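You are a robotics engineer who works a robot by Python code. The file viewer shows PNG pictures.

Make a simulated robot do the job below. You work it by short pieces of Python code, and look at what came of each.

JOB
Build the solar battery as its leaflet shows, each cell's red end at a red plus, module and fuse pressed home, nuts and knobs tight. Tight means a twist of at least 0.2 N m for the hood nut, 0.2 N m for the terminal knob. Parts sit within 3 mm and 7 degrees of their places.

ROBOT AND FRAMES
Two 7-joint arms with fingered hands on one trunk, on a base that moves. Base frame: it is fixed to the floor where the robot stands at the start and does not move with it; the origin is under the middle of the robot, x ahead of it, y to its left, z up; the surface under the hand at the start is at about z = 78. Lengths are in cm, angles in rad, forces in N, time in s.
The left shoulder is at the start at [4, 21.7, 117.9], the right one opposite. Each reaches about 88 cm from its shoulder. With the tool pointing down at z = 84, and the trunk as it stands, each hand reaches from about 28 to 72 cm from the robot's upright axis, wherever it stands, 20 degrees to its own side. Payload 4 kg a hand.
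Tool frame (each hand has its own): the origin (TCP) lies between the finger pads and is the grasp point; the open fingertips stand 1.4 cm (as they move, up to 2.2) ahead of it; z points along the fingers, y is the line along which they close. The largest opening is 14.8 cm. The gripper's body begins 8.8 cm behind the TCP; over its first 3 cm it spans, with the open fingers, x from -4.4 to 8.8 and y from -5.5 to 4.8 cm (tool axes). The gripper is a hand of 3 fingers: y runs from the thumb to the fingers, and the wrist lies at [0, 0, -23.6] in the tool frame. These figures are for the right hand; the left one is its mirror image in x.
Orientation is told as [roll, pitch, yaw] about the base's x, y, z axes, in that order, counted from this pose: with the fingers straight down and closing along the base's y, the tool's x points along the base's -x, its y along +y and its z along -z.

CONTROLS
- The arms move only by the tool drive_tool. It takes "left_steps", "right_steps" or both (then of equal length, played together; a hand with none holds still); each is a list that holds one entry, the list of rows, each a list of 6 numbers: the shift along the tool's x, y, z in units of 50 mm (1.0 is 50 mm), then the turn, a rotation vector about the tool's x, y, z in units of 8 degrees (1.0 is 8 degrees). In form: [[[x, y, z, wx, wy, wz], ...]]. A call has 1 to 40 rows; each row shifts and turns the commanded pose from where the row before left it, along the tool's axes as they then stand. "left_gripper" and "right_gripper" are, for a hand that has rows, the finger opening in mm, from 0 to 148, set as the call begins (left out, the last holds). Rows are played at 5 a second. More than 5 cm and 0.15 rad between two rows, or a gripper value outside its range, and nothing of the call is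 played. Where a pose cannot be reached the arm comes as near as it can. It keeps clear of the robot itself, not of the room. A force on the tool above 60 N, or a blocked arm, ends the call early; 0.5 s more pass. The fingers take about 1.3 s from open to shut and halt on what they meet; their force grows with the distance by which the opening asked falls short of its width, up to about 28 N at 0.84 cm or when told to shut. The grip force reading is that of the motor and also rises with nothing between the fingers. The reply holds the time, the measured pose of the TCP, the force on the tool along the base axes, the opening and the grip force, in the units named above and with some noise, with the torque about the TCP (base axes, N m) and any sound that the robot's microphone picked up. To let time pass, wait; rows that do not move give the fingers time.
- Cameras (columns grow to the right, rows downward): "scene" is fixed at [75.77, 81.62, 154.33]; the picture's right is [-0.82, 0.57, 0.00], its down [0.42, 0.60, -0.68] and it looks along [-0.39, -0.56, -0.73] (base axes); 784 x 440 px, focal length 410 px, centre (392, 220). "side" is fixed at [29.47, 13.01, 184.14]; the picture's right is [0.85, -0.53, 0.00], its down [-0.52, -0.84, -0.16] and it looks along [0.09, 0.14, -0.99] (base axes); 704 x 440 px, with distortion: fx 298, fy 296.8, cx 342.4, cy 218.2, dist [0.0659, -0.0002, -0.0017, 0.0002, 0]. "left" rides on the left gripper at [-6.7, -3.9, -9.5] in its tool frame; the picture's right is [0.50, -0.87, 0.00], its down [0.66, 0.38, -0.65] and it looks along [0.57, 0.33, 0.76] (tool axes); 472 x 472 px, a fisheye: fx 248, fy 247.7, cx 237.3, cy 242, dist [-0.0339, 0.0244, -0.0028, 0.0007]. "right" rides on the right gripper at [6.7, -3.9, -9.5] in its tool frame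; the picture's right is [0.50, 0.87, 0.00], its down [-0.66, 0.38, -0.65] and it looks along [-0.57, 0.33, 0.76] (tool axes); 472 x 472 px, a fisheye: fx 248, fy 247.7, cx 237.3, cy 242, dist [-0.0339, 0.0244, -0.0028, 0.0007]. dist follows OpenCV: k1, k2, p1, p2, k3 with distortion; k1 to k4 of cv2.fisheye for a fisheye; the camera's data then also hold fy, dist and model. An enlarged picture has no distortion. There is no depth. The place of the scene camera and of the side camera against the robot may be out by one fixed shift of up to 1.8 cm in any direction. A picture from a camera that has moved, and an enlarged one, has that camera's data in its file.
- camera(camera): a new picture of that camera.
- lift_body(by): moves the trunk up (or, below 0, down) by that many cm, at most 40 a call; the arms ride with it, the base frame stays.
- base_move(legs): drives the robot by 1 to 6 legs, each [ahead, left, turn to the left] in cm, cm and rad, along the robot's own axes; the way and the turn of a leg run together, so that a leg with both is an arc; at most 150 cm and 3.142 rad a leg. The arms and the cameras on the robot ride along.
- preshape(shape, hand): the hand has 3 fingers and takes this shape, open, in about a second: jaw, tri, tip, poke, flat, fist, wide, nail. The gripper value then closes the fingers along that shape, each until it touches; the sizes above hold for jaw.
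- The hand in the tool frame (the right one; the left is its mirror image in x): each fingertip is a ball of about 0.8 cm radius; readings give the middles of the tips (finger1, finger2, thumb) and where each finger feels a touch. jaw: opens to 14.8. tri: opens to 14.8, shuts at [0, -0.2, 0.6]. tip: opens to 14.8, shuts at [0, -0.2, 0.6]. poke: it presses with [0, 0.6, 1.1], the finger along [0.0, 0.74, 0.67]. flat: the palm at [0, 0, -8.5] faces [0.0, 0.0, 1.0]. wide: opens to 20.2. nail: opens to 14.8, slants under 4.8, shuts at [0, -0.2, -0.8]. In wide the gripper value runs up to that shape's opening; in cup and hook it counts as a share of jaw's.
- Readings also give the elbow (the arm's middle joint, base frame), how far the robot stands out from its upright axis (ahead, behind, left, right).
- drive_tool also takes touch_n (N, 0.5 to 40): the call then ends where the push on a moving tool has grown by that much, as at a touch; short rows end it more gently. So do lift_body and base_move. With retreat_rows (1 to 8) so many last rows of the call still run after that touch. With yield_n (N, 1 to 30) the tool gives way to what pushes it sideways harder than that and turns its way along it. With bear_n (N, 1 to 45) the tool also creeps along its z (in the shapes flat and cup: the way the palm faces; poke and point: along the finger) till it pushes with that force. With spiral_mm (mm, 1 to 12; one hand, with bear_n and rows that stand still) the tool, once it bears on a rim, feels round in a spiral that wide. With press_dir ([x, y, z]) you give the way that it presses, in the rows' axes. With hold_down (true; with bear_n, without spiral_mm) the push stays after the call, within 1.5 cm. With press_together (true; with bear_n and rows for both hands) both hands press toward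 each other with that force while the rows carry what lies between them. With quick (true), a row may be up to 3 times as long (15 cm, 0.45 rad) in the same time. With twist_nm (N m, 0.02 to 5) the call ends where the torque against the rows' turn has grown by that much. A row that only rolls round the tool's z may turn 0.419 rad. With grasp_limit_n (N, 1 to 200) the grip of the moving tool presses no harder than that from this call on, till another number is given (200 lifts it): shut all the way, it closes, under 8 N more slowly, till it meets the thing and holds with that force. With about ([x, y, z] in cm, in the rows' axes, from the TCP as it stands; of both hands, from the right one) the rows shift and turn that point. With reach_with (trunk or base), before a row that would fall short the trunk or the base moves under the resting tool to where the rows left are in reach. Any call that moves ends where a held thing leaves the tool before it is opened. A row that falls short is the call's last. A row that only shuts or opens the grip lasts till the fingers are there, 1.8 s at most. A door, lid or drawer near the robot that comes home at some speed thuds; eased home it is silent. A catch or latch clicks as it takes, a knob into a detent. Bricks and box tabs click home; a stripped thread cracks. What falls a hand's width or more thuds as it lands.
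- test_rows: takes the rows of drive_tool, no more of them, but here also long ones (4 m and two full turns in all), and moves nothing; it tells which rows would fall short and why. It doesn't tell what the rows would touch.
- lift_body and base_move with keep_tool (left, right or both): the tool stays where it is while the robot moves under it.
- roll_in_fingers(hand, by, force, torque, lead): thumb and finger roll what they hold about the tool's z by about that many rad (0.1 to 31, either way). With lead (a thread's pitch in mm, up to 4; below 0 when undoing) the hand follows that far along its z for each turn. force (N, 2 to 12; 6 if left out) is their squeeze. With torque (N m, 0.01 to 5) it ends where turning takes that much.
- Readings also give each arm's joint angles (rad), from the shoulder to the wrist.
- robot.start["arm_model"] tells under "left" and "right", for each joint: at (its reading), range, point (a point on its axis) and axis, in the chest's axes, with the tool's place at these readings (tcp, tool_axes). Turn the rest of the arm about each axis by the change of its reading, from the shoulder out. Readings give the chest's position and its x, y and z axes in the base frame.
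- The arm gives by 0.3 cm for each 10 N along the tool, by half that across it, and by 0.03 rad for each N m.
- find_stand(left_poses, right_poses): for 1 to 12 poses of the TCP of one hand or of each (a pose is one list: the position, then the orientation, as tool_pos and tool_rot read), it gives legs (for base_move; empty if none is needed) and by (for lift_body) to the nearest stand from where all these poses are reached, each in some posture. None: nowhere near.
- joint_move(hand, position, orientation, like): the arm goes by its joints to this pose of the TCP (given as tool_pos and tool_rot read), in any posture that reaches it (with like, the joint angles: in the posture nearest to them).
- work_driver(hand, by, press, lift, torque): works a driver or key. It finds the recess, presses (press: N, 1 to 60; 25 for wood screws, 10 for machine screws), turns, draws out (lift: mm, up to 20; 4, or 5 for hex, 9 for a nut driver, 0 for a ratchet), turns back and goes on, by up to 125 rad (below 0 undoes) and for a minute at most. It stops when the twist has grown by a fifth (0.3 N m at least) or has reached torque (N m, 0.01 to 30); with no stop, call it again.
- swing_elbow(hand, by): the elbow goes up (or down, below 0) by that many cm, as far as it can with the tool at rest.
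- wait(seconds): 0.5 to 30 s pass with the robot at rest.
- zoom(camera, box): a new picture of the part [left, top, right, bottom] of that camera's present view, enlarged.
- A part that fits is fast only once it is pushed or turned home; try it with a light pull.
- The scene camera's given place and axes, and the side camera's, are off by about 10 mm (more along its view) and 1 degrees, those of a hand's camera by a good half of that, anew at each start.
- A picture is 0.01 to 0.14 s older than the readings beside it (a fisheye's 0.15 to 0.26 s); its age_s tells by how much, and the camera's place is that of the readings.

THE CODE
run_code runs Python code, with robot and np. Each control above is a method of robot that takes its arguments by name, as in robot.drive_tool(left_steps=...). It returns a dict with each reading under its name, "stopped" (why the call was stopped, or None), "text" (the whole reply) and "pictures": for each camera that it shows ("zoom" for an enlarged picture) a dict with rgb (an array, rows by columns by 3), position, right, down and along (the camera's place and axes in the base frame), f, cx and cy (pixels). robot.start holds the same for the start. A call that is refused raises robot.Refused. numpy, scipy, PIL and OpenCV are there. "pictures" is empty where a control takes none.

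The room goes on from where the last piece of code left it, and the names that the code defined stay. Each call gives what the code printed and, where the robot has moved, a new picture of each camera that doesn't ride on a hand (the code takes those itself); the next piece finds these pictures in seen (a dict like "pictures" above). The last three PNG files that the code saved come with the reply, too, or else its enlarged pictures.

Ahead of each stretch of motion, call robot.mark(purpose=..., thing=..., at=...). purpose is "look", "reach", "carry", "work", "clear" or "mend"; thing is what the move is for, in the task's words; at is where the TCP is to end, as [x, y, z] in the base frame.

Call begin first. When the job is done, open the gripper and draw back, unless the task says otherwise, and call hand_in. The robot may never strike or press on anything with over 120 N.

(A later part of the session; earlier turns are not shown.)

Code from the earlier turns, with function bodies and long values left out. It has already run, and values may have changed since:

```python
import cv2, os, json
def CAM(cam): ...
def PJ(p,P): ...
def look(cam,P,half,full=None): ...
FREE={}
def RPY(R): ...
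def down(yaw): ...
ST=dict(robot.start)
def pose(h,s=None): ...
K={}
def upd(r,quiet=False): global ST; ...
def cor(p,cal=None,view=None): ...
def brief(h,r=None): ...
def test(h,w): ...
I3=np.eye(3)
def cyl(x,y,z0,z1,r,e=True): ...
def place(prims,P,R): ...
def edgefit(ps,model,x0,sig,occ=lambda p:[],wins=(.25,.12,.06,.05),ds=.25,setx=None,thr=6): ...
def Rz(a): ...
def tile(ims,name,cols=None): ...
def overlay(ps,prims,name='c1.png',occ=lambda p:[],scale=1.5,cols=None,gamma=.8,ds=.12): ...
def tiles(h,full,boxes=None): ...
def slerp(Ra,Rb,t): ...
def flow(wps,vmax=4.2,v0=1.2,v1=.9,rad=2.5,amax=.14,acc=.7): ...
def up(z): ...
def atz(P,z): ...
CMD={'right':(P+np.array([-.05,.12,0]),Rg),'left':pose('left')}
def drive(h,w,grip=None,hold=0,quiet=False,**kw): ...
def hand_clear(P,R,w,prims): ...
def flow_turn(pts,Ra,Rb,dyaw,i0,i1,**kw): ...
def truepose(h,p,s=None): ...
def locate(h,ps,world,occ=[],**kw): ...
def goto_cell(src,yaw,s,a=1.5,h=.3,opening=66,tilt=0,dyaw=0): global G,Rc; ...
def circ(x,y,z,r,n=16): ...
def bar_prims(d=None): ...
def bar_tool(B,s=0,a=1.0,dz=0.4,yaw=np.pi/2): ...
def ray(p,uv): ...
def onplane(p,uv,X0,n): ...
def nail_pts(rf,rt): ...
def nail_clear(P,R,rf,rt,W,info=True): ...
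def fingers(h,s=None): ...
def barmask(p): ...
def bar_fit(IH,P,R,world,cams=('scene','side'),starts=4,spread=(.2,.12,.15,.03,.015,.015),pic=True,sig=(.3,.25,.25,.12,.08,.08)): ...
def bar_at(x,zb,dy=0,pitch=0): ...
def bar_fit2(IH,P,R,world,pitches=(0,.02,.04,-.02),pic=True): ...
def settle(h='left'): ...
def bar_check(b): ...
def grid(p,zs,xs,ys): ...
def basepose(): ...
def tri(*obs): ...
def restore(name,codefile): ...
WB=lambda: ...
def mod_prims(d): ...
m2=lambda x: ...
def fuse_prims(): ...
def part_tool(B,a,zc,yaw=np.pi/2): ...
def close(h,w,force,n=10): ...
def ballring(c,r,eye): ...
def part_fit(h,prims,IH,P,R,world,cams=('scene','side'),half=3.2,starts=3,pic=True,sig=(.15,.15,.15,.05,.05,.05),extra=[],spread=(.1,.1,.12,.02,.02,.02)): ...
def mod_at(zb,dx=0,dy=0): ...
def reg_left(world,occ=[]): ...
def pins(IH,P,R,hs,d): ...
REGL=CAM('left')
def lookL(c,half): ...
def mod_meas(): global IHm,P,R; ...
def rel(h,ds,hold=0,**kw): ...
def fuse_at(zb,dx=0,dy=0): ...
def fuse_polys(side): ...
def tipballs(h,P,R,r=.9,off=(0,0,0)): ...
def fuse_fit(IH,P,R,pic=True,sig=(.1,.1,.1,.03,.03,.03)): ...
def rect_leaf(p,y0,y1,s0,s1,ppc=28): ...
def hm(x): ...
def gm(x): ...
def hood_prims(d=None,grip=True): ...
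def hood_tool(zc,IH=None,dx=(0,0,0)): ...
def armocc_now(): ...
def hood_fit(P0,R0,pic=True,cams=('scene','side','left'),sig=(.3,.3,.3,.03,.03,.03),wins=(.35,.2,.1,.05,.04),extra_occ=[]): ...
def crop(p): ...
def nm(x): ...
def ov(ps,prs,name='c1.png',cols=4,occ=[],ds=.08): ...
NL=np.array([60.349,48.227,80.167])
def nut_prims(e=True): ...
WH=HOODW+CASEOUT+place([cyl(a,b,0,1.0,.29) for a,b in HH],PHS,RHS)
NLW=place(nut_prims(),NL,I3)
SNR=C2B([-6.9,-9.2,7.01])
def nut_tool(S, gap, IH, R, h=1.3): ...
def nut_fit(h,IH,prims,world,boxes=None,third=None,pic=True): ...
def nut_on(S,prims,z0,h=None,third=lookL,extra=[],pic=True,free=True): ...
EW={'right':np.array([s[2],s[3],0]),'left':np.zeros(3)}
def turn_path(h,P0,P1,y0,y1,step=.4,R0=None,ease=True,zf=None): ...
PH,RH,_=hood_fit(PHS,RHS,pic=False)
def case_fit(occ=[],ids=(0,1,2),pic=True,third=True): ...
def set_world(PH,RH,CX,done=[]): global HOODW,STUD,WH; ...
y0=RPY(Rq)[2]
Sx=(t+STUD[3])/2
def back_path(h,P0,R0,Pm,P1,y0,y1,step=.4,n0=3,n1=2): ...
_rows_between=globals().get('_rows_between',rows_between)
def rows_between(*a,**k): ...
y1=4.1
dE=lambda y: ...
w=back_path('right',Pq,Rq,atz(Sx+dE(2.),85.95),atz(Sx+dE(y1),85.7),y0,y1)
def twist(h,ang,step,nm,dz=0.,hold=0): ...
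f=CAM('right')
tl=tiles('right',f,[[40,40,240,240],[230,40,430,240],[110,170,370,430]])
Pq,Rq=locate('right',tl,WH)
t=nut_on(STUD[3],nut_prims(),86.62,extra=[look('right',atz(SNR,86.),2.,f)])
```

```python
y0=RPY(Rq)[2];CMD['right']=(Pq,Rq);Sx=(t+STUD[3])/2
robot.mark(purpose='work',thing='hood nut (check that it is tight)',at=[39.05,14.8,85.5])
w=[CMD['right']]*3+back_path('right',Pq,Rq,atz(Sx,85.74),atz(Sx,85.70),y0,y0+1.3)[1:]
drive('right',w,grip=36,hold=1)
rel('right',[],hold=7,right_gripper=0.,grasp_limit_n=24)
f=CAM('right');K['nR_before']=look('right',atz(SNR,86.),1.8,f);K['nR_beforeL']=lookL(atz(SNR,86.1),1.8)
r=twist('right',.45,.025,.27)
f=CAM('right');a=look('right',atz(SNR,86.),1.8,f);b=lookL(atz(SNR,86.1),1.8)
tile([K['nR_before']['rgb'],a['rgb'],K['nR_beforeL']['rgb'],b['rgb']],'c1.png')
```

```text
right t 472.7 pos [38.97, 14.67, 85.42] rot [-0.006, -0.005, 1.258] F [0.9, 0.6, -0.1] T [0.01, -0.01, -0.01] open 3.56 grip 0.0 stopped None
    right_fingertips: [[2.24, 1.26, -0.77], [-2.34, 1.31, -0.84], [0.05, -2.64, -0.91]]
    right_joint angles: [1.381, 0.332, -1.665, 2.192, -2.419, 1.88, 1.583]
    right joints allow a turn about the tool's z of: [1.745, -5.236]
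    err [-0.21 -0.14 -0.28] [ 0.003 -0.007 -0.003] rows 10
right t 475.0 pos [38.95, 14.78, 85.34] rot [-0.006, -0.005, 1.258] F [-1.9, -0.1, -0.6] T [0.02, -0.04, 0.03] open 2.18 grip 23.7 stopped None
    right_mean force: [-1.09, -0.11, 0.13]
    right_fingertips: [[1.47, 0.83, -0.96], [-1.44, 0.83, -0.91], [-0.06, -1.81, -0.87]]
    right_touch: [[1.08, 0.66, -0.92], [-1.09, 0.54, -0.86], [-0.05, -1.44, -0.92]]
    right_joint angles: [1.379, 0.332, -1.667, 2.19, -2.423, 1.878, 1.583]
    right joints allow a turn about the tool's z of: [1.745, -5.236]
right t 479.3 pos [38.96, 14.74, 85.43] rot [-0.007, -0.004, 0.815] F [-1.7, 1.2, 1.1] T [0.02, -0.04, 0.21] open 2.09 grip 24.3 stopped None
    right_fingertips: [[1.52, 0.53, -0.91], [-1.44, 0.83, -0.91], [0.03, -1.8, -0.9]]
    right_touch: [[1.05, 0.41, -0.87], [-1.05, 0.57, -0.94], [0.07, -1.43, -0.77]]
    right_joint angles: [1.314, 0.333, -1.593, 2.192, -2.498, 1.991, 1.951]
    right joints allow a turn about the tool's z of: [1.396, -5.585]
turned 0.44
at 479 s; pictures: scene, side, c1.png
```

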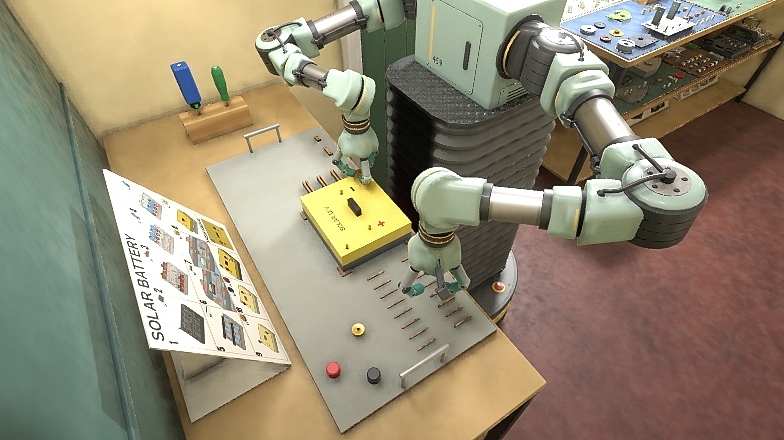

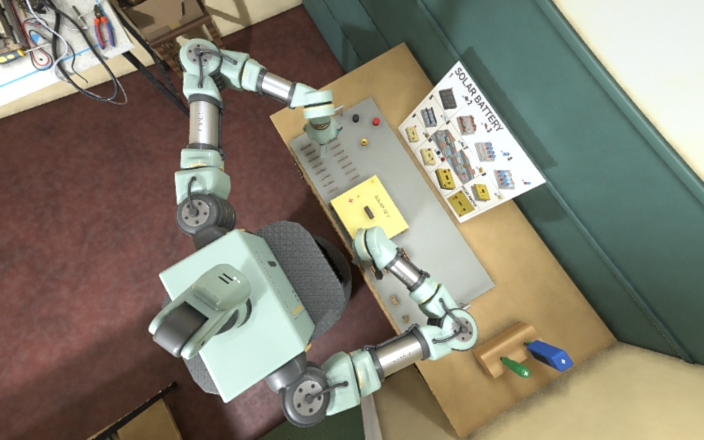

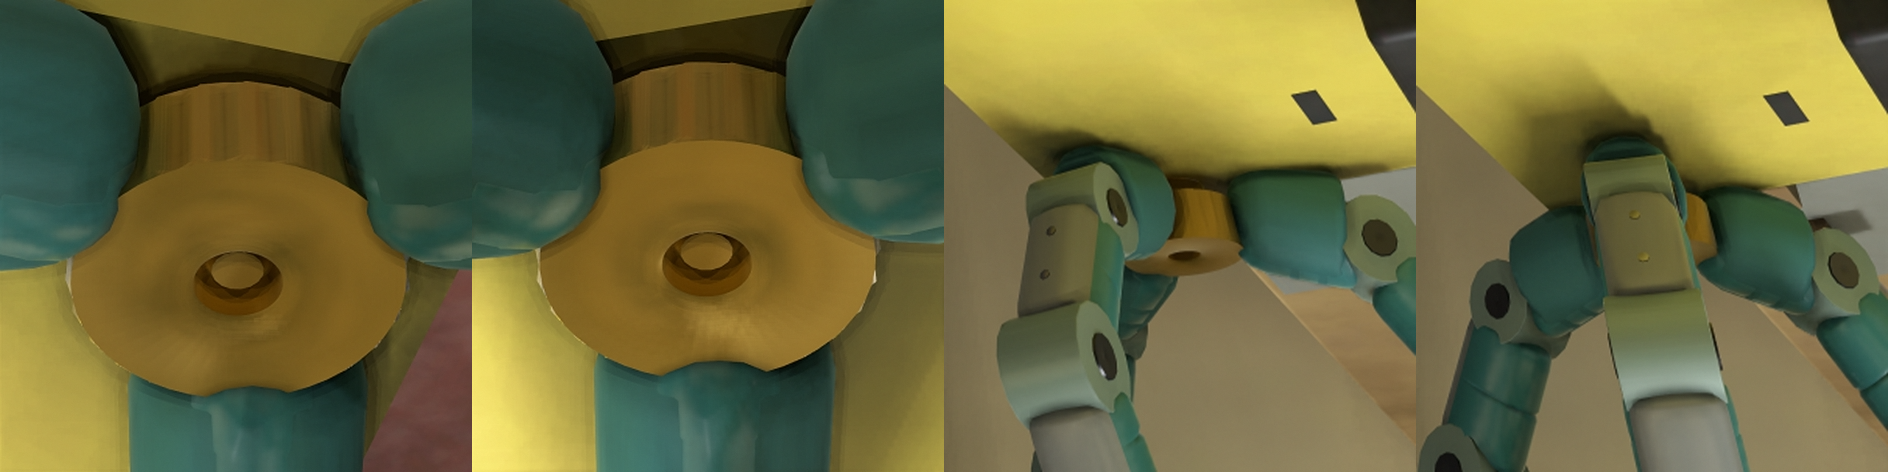

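```python
K['nR_after']=a
def enh(p,cx,cy,hw,hh,s=4):
    g=p['rgb'][cy-hh:cy+hh,cx-hw:cx+hw].astype(np.float32);lo,hi=np.percentile(g[...,0],2),np.percentile(g[...,0],98)
    g=np.clip((g[...,0]-lo)/(hi-lo),0,1);g=cv2.resize(g,None,fx=s,fy=s,interpolation=cv2.INTER_CUBIC);return np.repeat((np.clip(g,0,1)*255).astype(np.uint8)[...,None],3,2)
tile([enh(K['nR_before'],240,125,110,55),enh(a,232,105,110,55),enh(K['nR_before'],237,283,55,40,8),enh(a,235,263,55,40,8)],'c1.png',2)
```

```text
at 479 s; pictures: c1.png
```

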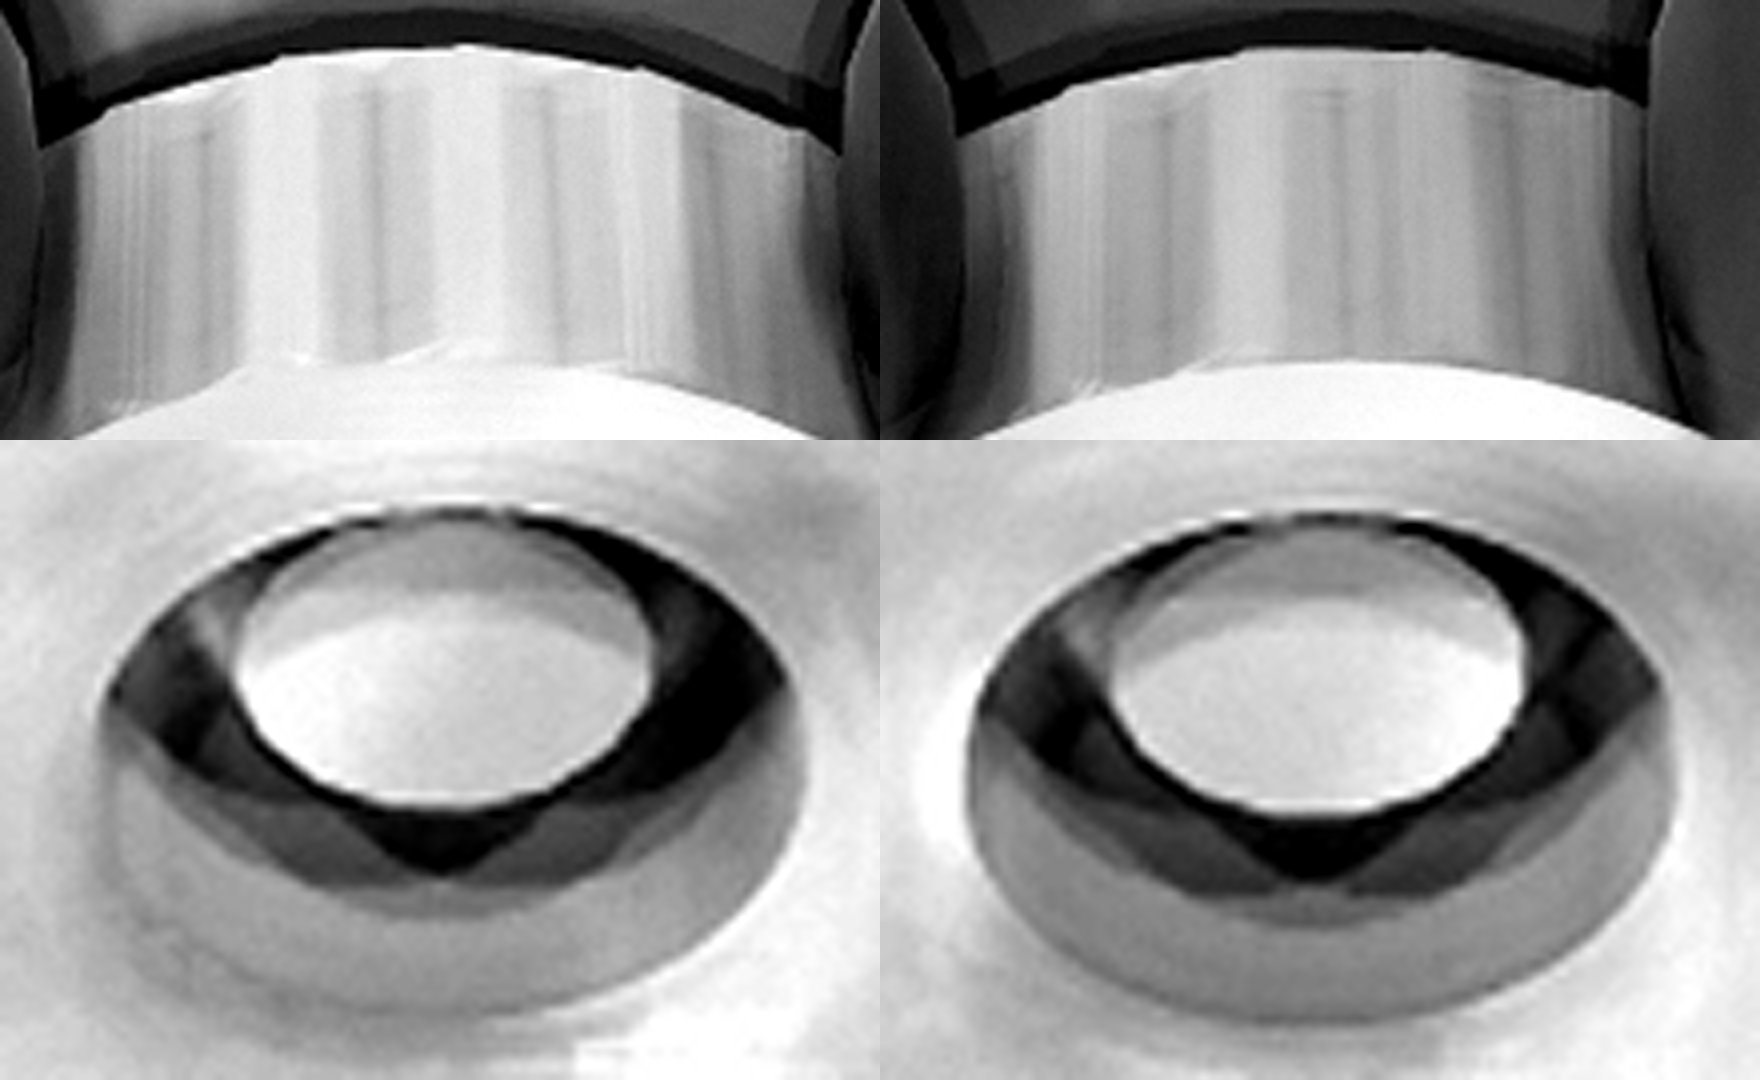

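```python
def knurl(p,S,ztop,r=1.263,N=24):
    """phase of the ridges (rad, base frame, mod 2pi/N) from the lower rim's outline and the side shading"""
    eye=cor(p)['position'];a0=np.arctan2(*(eye-S)[1::-1]);an=a0+np.linspace(-.42,.42,170);g=p['rgb'].astype(np.float32)[...,0];prof=0
    for z in np.linspace(ztop-.7,ztop-.25,12):
        uv=PJ(p,np.stack([S[0]+r*np.cos(an),S[1]+r*np.sin(an),an*0+z],1)).astype(np.float32);prof=prof+cv2.remap(g,uv[:,0][None],uv[:,1][None],cv2.INTER_CUBIC)[0]
    prof=prof/np.polyval(np.polyfit(an-a0,prof,4),an-a0)-1;c=(prof*np.hanning(len(an))*np.exp(1j*N*an)).sum()
    return round(float(np.angle(c)/N),3),round(float(abs(c)),2)
rows=[[0.]*6]*2+[[0,0,0,0,0,.1/np.radians(8)]]*6
r=upd(robot.drive_tool(right_steps=[rows],right_gripper=0.,grasp_limit_n=200,twist_nm=.16),True);brief('right')
f=CAM('right');a2=look('right',atz(SNR,86.),1.8,f)
tile([enh(a,232,105,110,55),enh(a2,232,105,110,55),a['rgb'],a2['rgb']],'c1.png',2)
```

```text
right t 481.6 pos [39.29, 15.0, 85.37] rot [0.0, -0.006, 0.209] F [4.7, 6.3, -0.8] T [-0.15, 0.07, 0.16] open 1.93 grip 28.2 stopped None
    right_fingertips: [[0.49, 1.47, -1.07], [-1.38, 0.52, -1.06], [-0.04, -1.88, -0.89]]
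    right_touch: [[0.26, 1.02, -0.89], [-0.98, 0.27, -1.04], [0.09, -1.44, -0.96]]
    right_joint angles: [1.225, 0.328, -1.492, 2.185, -2.616, 2.147, 2.436]
    right joints allow a turn about the tool's z of: [0.698, -6.283]
at 482 s; pictures: scene, side, c1.png
```

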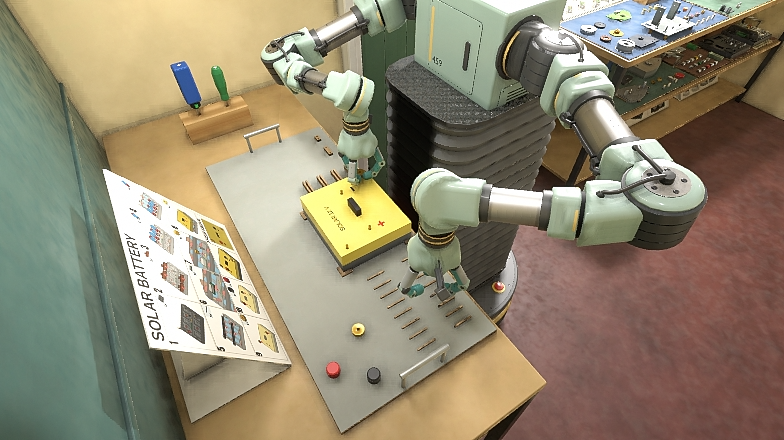

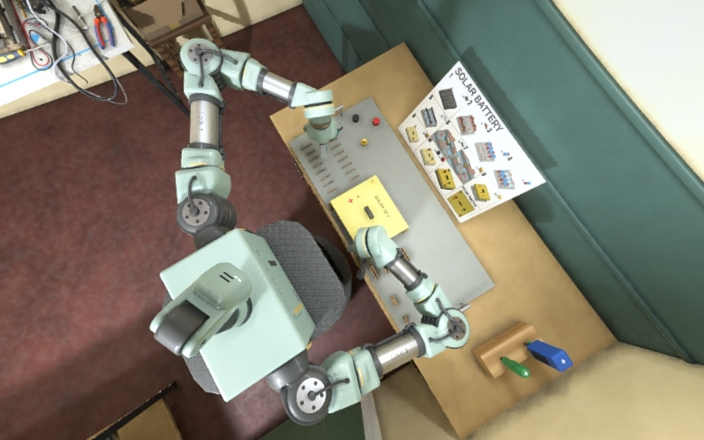

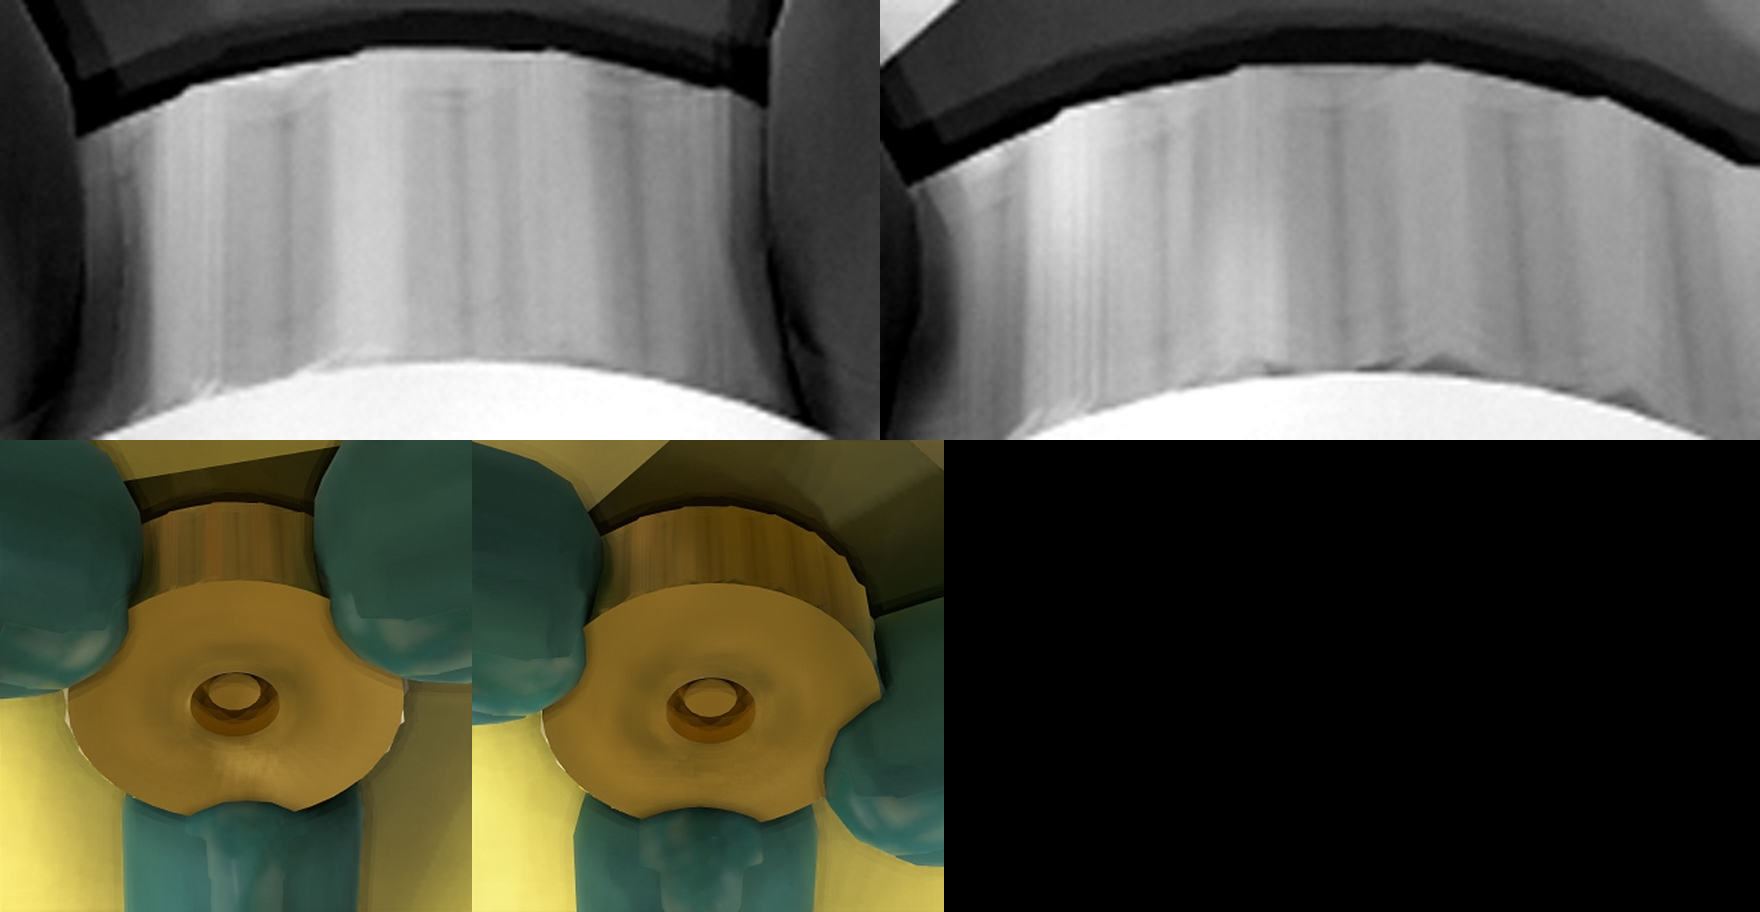

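```python
Pr,Rr_=pose('right');CMD['right']=(Pr,Rr_)
park=np.array([44,-9,93.]);Rp=down(1.2)
w=[CMD['right']]*3+flow([CMD['right'],(Pr+up(4.5),Rr_),(park,Rp)],v0=.7,v1=1.,rad=2.5)[1:]
test('right',w)
robot.mark(purpose='clear',thing='hood nut',at=list(map(float,park)))
drive('right',w,grip=40,hold=2)
PH,RH,_=hood_fit(PH,RH,pic=False);CX=case_fit(pic=False);set_world(PH,RH,CX)
t=nut_on(STUD[3],nut_prims(),86.62,extra=[look('side',atz(SNR,86.),2.5)]);NRD=place(nut_prims(),t,I3)
```

```text
every row is in reach
right t 486.9 pos [43.63, -9.43, 92.96] rot [-0.002, -0.003, 1.197] F [-0.7, -0.5, 0.2] T [0.0, 0.01, -0.02] open 4.0 grip 0.0 stopped None
    right_mean force: [-0.02, -0.13, -0.07]
    right_fingertips: [[2.38, 1.44, -0.82], [-2.37, 1.34, -0.78], [0.0, -2.78, -0.79]]
    right_joint angles: [1.543, 1.049, -1.559, 2.231, -2.204, 1.902, 0.941]
    right joints allow a turn about the tool's z of: [2.618, -4.189]
    err [-0.37 -0.43 -0.04] [ 0.002 -0.003 -0.003] rows 15
hood top in case [0.079 0.074 5.927] rot [-0.14  0.08  0.23] 2490 0.66
holes off [[0.06, 0.07, 5.61], [0.09, 0.07, 5.64], [0.05, 0.09, 5.6], [0.1, 0.06, 5.66]]
case [ 0.035 -0.013  0.006] {'n': 1931, 'inl': 0.82, 'sd': array([0.001, 0.002, 0.   ])}
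top (case) [-6.864 -9.234  7.245] [-0.1  0.1] 1044 0.93
at 487 s; pictures: scene, side, c1.png
```

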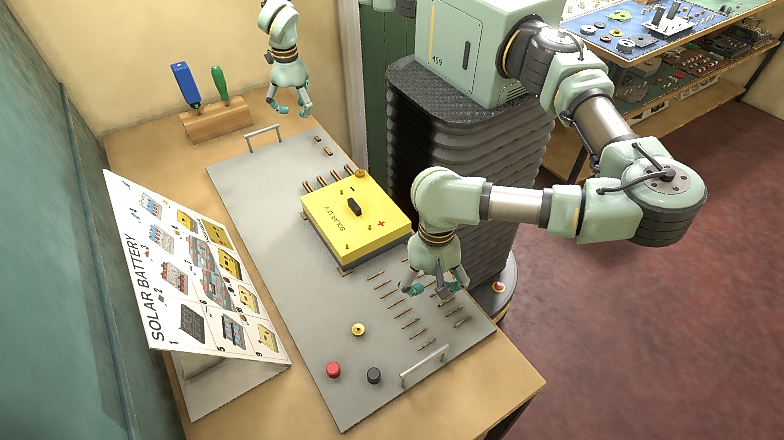

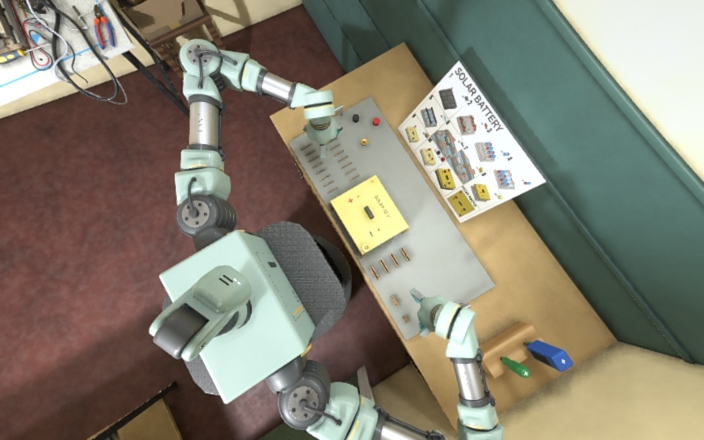

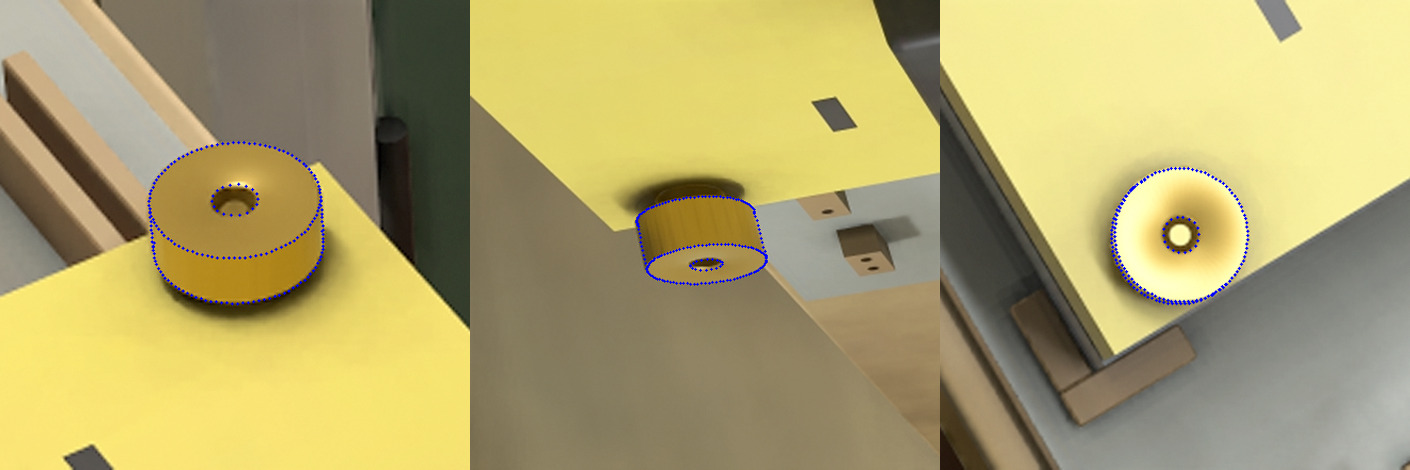

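```python
set_world(PH,RH,CX,NRD)
def km(x):return [cyl(x[0],x[1],x[2]-x[4],x[2],x[3])]
KN={}
for nm_ in('knR','knB'):
    c=np.array(FREE[nm_]);pl=look('left',c-up(1),2.2,REGL)
    ps=[look('scene',c-up(1),2.2),look('side',c-up(1),2.8)];K[nm_+'_ps']=ps+[pl]
    x,info=edgefit(ps,km,[c[0],c[1],c[2],1.15,2.1],[.2,.2,.2,.1,.3],wins=(.25,.12,.06,.04),ds=.05);print(nm_,x.round(3),info['inl']);KN[nm_]=x
ov(K['knR_ps']+K['knB_ps']+[K['f2_knR'],K['f3_knB']],[km(KN['knR'])]*2+[[]]+[km(KN['knB'])]*2+[[]]*3,name='c2.png',cols=4)
OFFL=np.array([.2,0,0])
robot.mark(purpose='reach',thing='hood nut',at=list(map(float,atz(NL,80.4))))
upd(robot.preshape(shape='tip',hand='left'),True)
Pl,Rl=pose('left');CMD['left']=(Pl,Rl);RL=down(np.pi/2+.25)
hov=atz(NL,82.6)-OFFL
w=flow([CMD['left'],(atz(Pl+(hov-Pl)*.9,87.5),RL),(hov,RL)],v0=.9,v1=.7,vmax=3.,rad=3)
print(len(w));test('left',w)
drive('left',w,grip=44,hold=3)
KNW=[p for k in KN for p in km(KN[k])]
f=CAM('left');tl=tiles('left',f,[[40,40,240,240],[230,40,430,240],[110,150,370,410]])
Pq,Rq=locate('left',tl,WH+NLW+KNW)
print('nut in tool',Rq.T@(NL-Pq))
overlay(tl,WH+NLW+KNW,occ=lambda p:fingers('left'),scale=1.3)
```

```text
knR [68.416 52.551 81.093  1.14   2.509] 0.7
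knB [62.722 57.748 81.045  1.151  2.458] 0.7
9
every row is in reach
left t 490.3 pos [60.24, 48.1, 82.64] rot [0.003, -0.001, 1.819] F [0.5, -0.1, 0.3] T [-0.01, 0.01, -0.01] open 4.58 grip 0.0 stopped None
    left_mean force: [0.0, -0.04, -0.21]
    left_fingertips: [[-2.56, 1.38, 0.57], [2.42, 1.45, 0.44], [-0.02, -3.18, 0.62]]
    left_joint angles: [1.433, 0.773, -1.705, 1.442, -2.114, 1.585, 0.464]
    left joints allow a turn about the tool's z of: [3.491, -2.967]
    err [ 0.09 -0.13  0.04] [ 0.     0.003 -0.002] rows 11
located [60.422 48.232 82.39 ] [0.001 0.    1.818] vs reading [ 0.18  0.13 -0.25] n 476 inl 0.64 [199, 194, 190, 190, 186, 180]
nut in tool [-0.014  0.069  2.224]
at 490 s; pictures: scene, side, c2.png, c1.png
```

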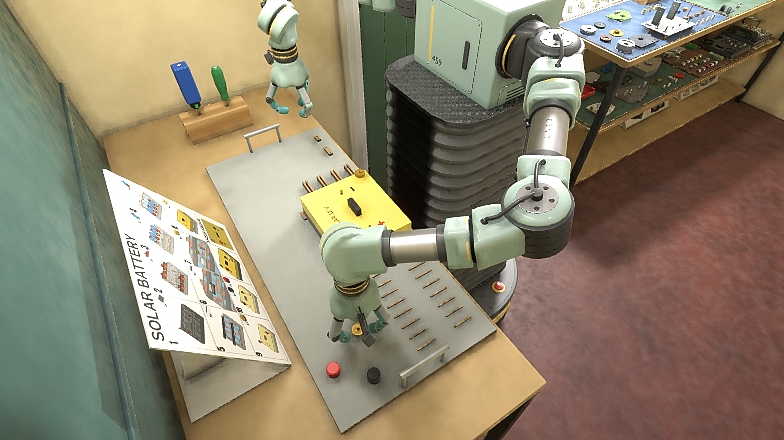

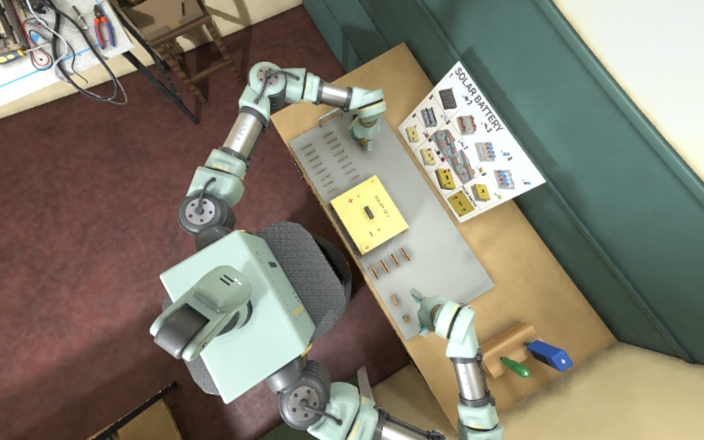

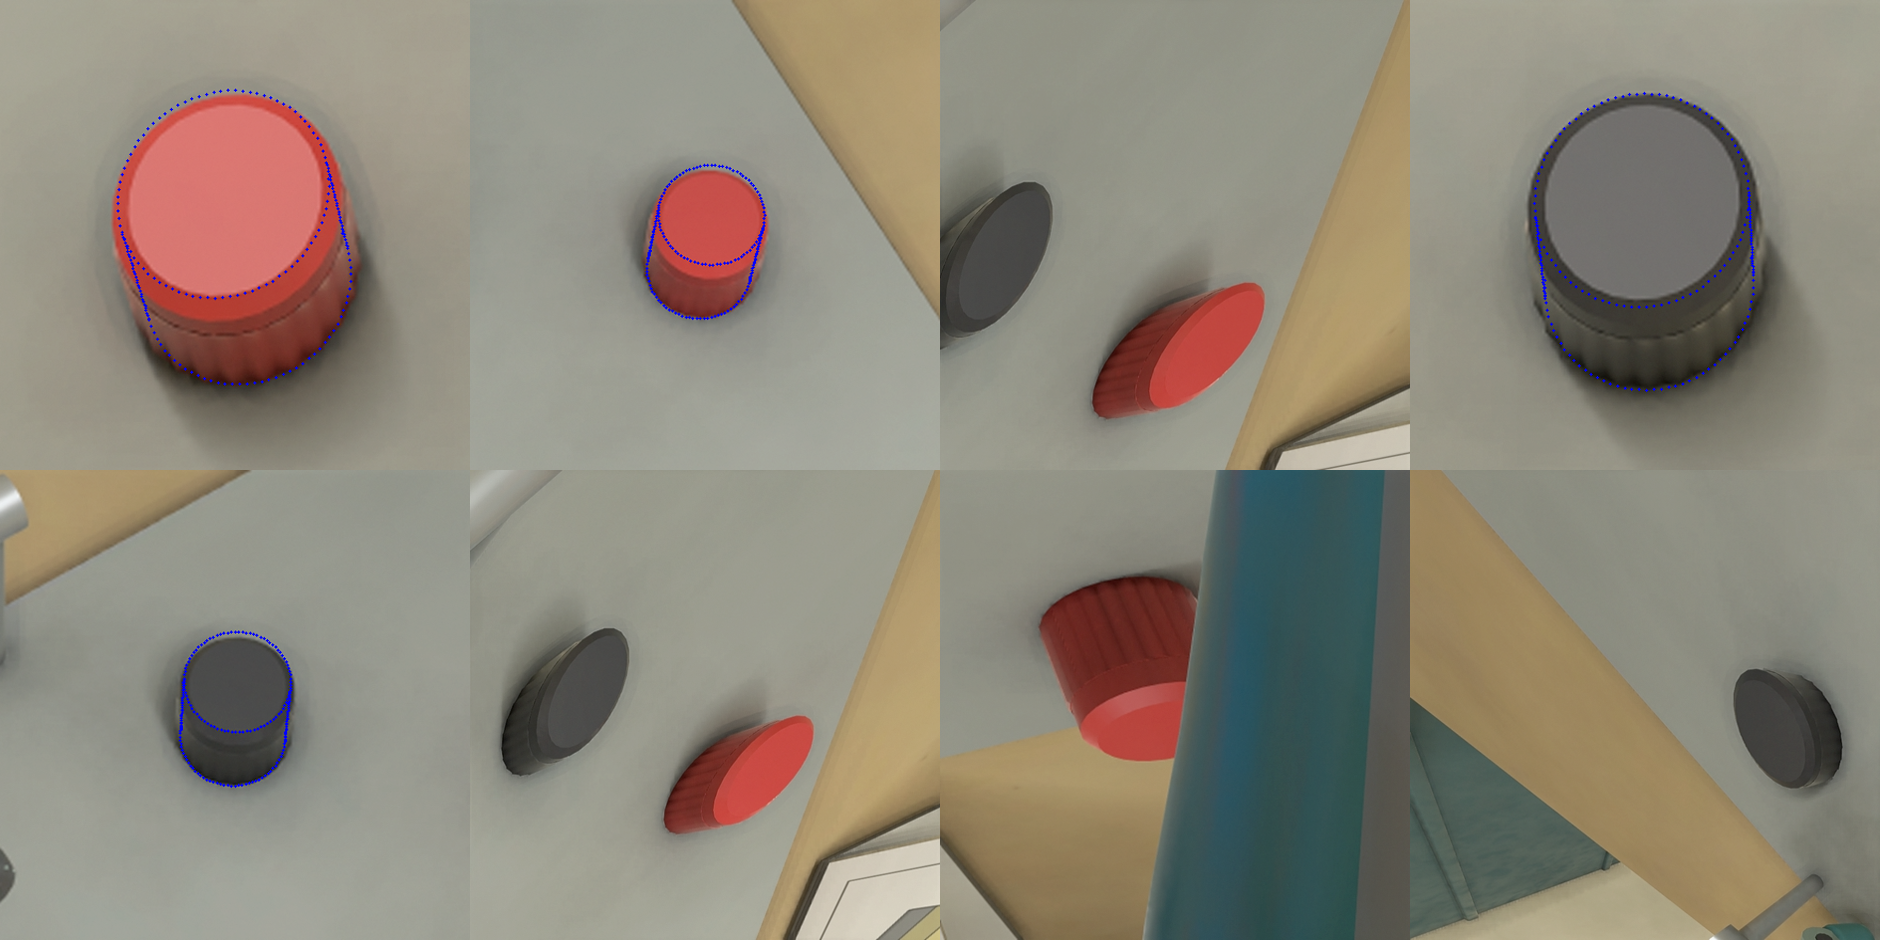

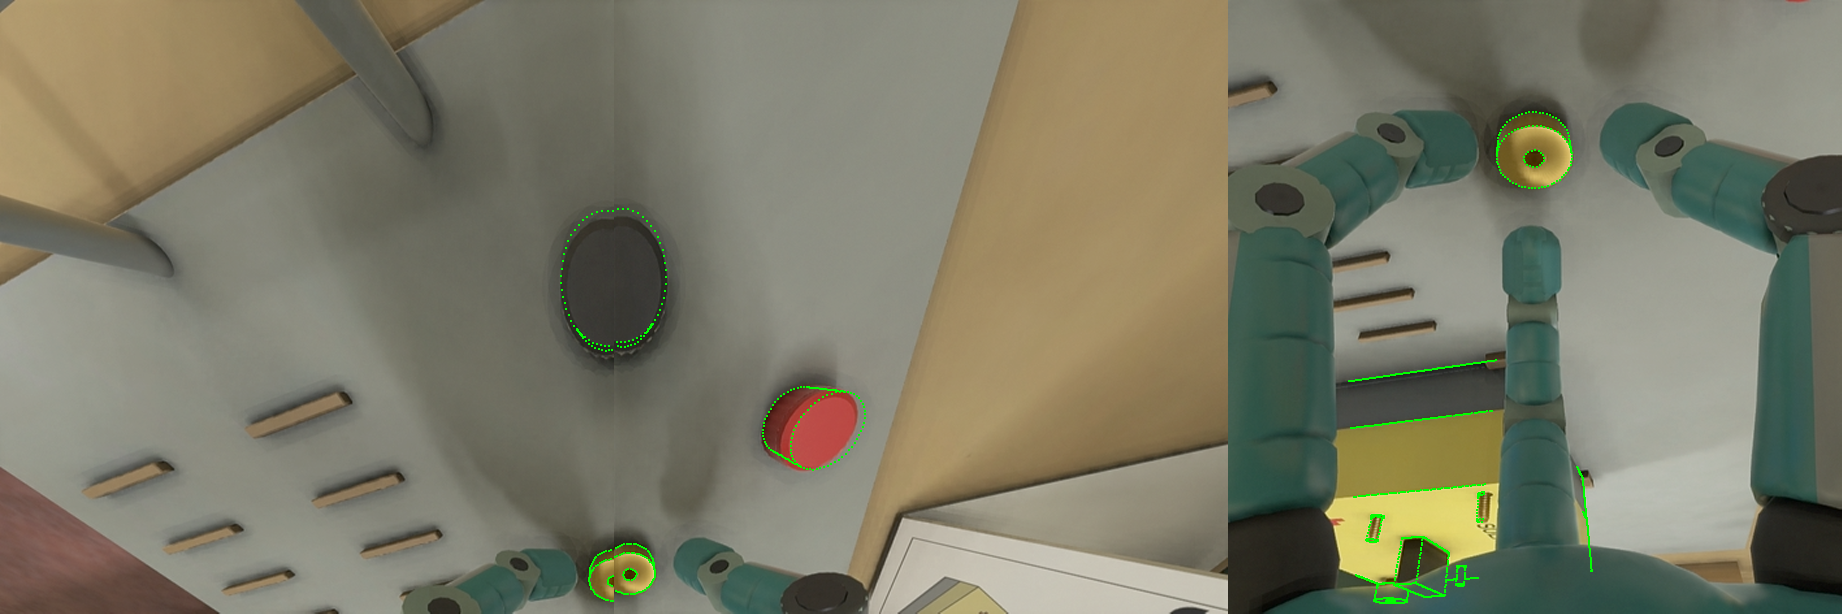

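```python
CMD['left']=(Pq,Rq)
c=Pq+(NL-Pq)*.7
w=[CMD['left']]+[(atz(c,z),RL) for z in(81.9,81.4,80.9,80.6,80.4,80.2,80.05,79.9,79.75)]
drive('left',w,hold=1,touch_n=2.)
if ST['stopped']:
    rel('left',[],hold=9,left_gripper=0.,grasp_limit_n=10)
f=CAM('left');tl=tiles('left',f,[[160,160,310,310],[120,230,350,450],[130,30,420,230]])
Pq,Rq=locate('left',tl,WH+KNW)
a=look('scene',NL-up(.6),3.);b=look('side',NL-up(.6),3.)
x,info=edgefit([tl[0],a],lambda x:place(nut_prims(),NL+x,I3),[0,0,0],[.3,.3,.05],occ=lambda p:fingers('left'),wins=(.3,.15,.08,.05),ds=.05);print(x.round(2),info,Rq.T@(NL+x-Pq))
overlay(tl[:1]+[a],place(nut_prims(),NL+x,I3),scale=1.4)
```

```text
left t 492.4 pos [60.19, 48.08, 80.43] rot [0.003, -0.001, 1.819] F [0.0, 0.9, 2.0] T [0.02, 0.01, -0.02] open 4.58 grip 0.1 stopped stopped in row 8 (left hand): the force on the tool changed by as much as was asked; the commanded pose now lies on the row's line, as far along as the tool got
    left_fingertips: [[-2.58, 1.51, 0.61], [2.44, 1.46, 0.49], [0.03, -2.95, 0.58]]
    left_touch: [[-2.55, 1.5, 1.51], [2.51, 1.44, 1.51], -]
    left_joint angles: [1.391, 0.764, -1.702, 1.421, -2.121, 1.546, 0.475]
    left joints allow a turn about the tool's z of: [3.491, -2.967]
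    stopped in row 8 (left hand): the force on the tool changed by as much as was asked; the commanded pose now lies on the row's line, as far along as the tool got
    err [-0.18 -0.15  0.  ] [ 0.     0.003 -0.002] rows 10
left t 494.9 pos [60.21, 48.12, 80.47] rot [0.003, -0.001, 1.819] F [0.7, -0.6, 0.8] T [0.02, -0.06, -0.04] open 2.07 grip 10.4 stopped None
    left_mean force: [-0.33, 0.22, 1.42]
    left_fingertips: [[-1.51, 0.96, 0.59], [1.56, 1.05, 0.61], [0.0, -1.84, 0.58]]
    left_touch: [[-1.02, 0.55, 0.6], [1.07, 0.7, 0.63], [0.04, -1.29, 0.58]]
    left_joint angles: [1.393, 0.764, -1.702, 1.421, -2.121, 1.545, 0.475]
    left joints allow a turn about the tool's z of: [3.491, -2.967]
located [60.335 48.241 80.33 ] [-0.     0.003  1.818] vs reading [ 0.12  0.12 -0.14] n 249 inl 0.76 [107, 106, 104, 97, 91, 88]
[-0.08  0.08  0.  ] {'n': 264, 'inl': 0.89, 'sd': array([0.006, 0.013, 0.019])} [-0.082  0.044  0.16 ]
at 495 s; pictures: scene, side, c1.png
```

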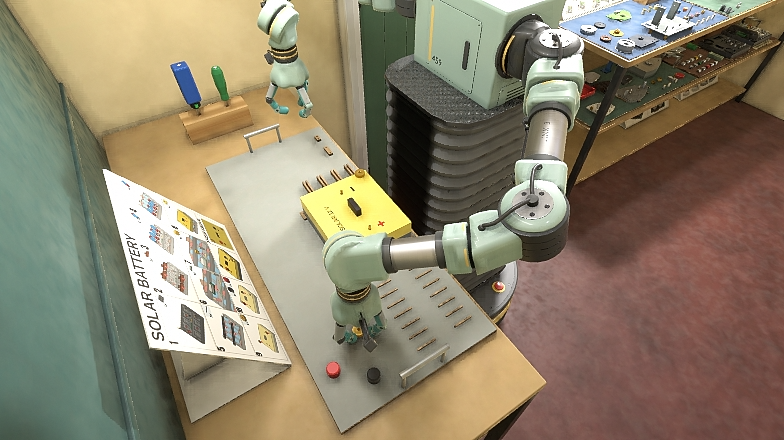

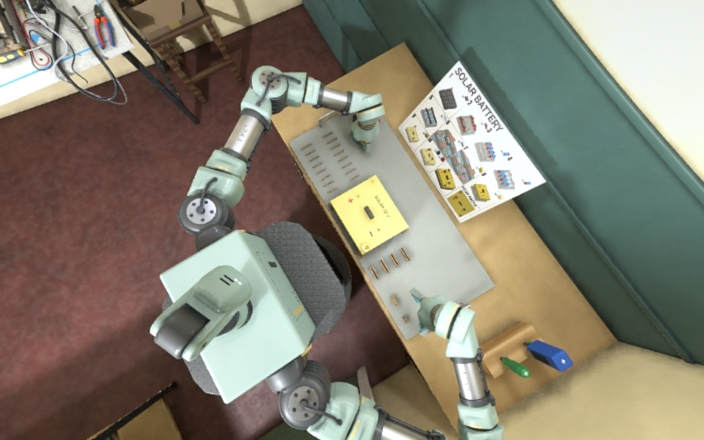

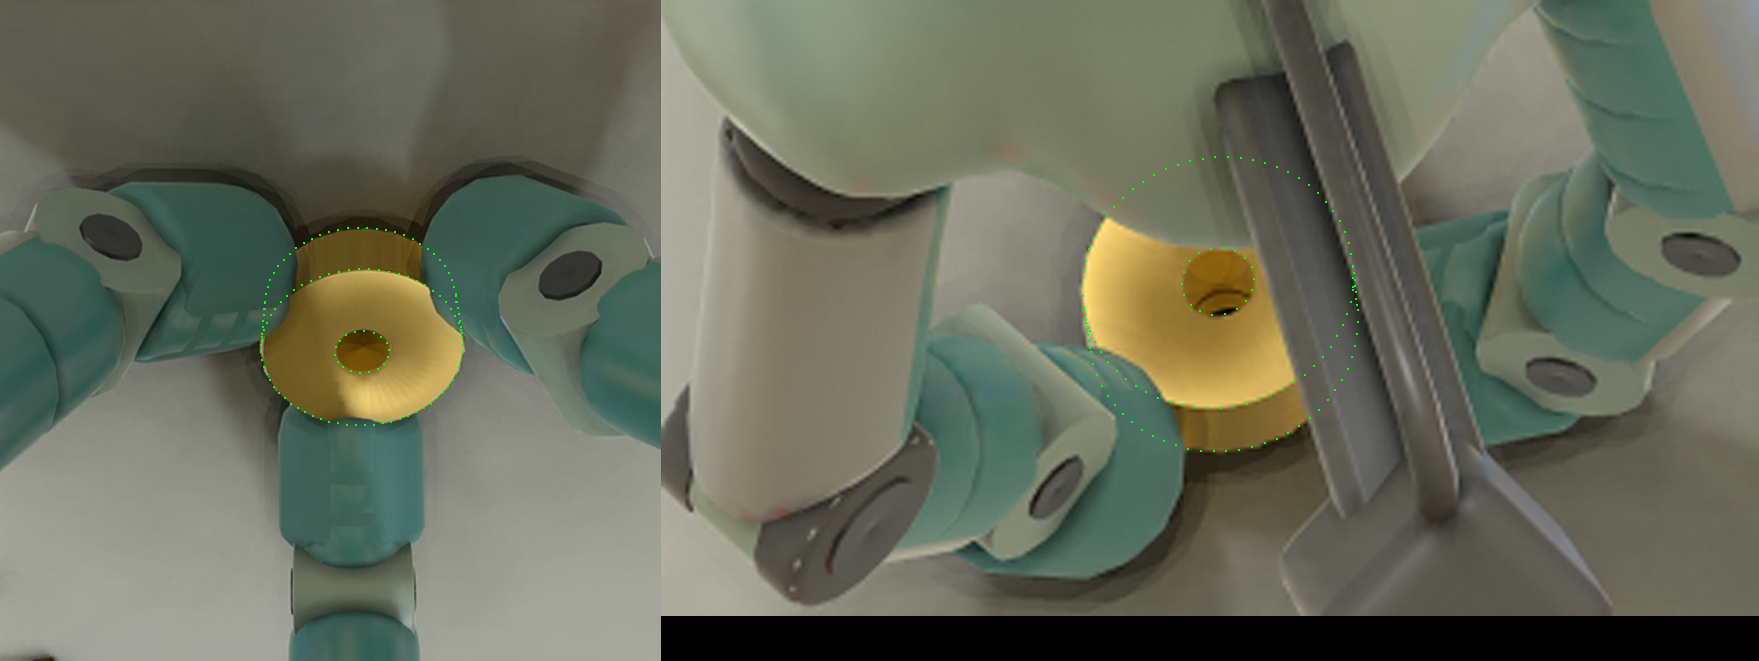

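```python
IHn=(Rq.T@(NL+x-Pq),Rq.T@I3);CMD['left']=(Pq,Rq)
YP=3.7
Ph,Rh=nut_tool(STUD[2],.55,IHn,down(YP))
w=flow_turn([Pq,atz(Pq,82.),atz(Pq+(Ph-Pq)*.25,89.),atz(Ph,90.),Ph],Rq,Rh,YP-RPY(Rq)[2],1,3,v0=.6,v1=.6,rad=2,vmax=3.8,acc=.5)
print(len(w),[hand_clear(P,R,2.2,WH+KNW) for P,R in w]);test('left',w)
robot.mark(purpose='carry',thing='hood nut',at=list(map(float,Ph-up(1.2)-OFFL)))
drive('left',w,hold=4)
LBX=[[40,40,240,240],[230,40,430,240],[100,170,370,430]]
IHn,Pq,Rq=nut_fit('left',IHn,nut_prims(),WH,boxes=LBX)
print('off stud',(Pq+Rq@IHn[0]-STUD[2]).round(3))
```

```text
18 [3.32, 3.73, 4.53, 5.69, 6.95, 8.25, 8.54, 8.47, 7.66, 6.56, 5.49, 4.25, 3.29, 2.29, 1.97, 2.29, 1.89, 1.36]
every row is in reach
left t 500.0 pos [53.41, 32.8, 88.48] rot [-0.006, 0.003, -2.582] F [-0.1, -0.6, 0.3] T [-0.02, 0.0, 0.02] open 2.13 grip 10.5 stopped None
    left_mean force: [0.02, -0.21, -0.53]
    left_fingertips: [[-1.56, 0.92, 0.62], [1.55, 1.05, 0.61], [0.01, -1.7, 0.58]]
    left_touch: [[-0.94, 0.79, 0.53], [0.96, 0.77, 0.58], [0.02, -1.22, 0.48]]
    left_joint angles: [1.335, 0.595, -1.4, 1.822, -2.438, 2.039, 2.651]
    left joints allow a turn about the tool's z of: [5.934, -0.698]
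    err [-0.09 -0.1   0.1 ] [0.005 0.003 0.001] rows 21
located [53.608 33.001 88.337] [-0.006 -0.    -2.582] vs reading [ 0.2   0.2  -0.14] n 305 inl 0.79 [161, 160, 156, 152, 151, 151]
in hand [-0.09   0.188  0.201] [1.2 0.1] 515 0.94 top (case) [7.066 9.201 8.775] axis deg [ 0.9 -1.3]
off stud [ 0.174 -0.024  1.765]
at 500 s; pictures: scene, side, c1.png
```

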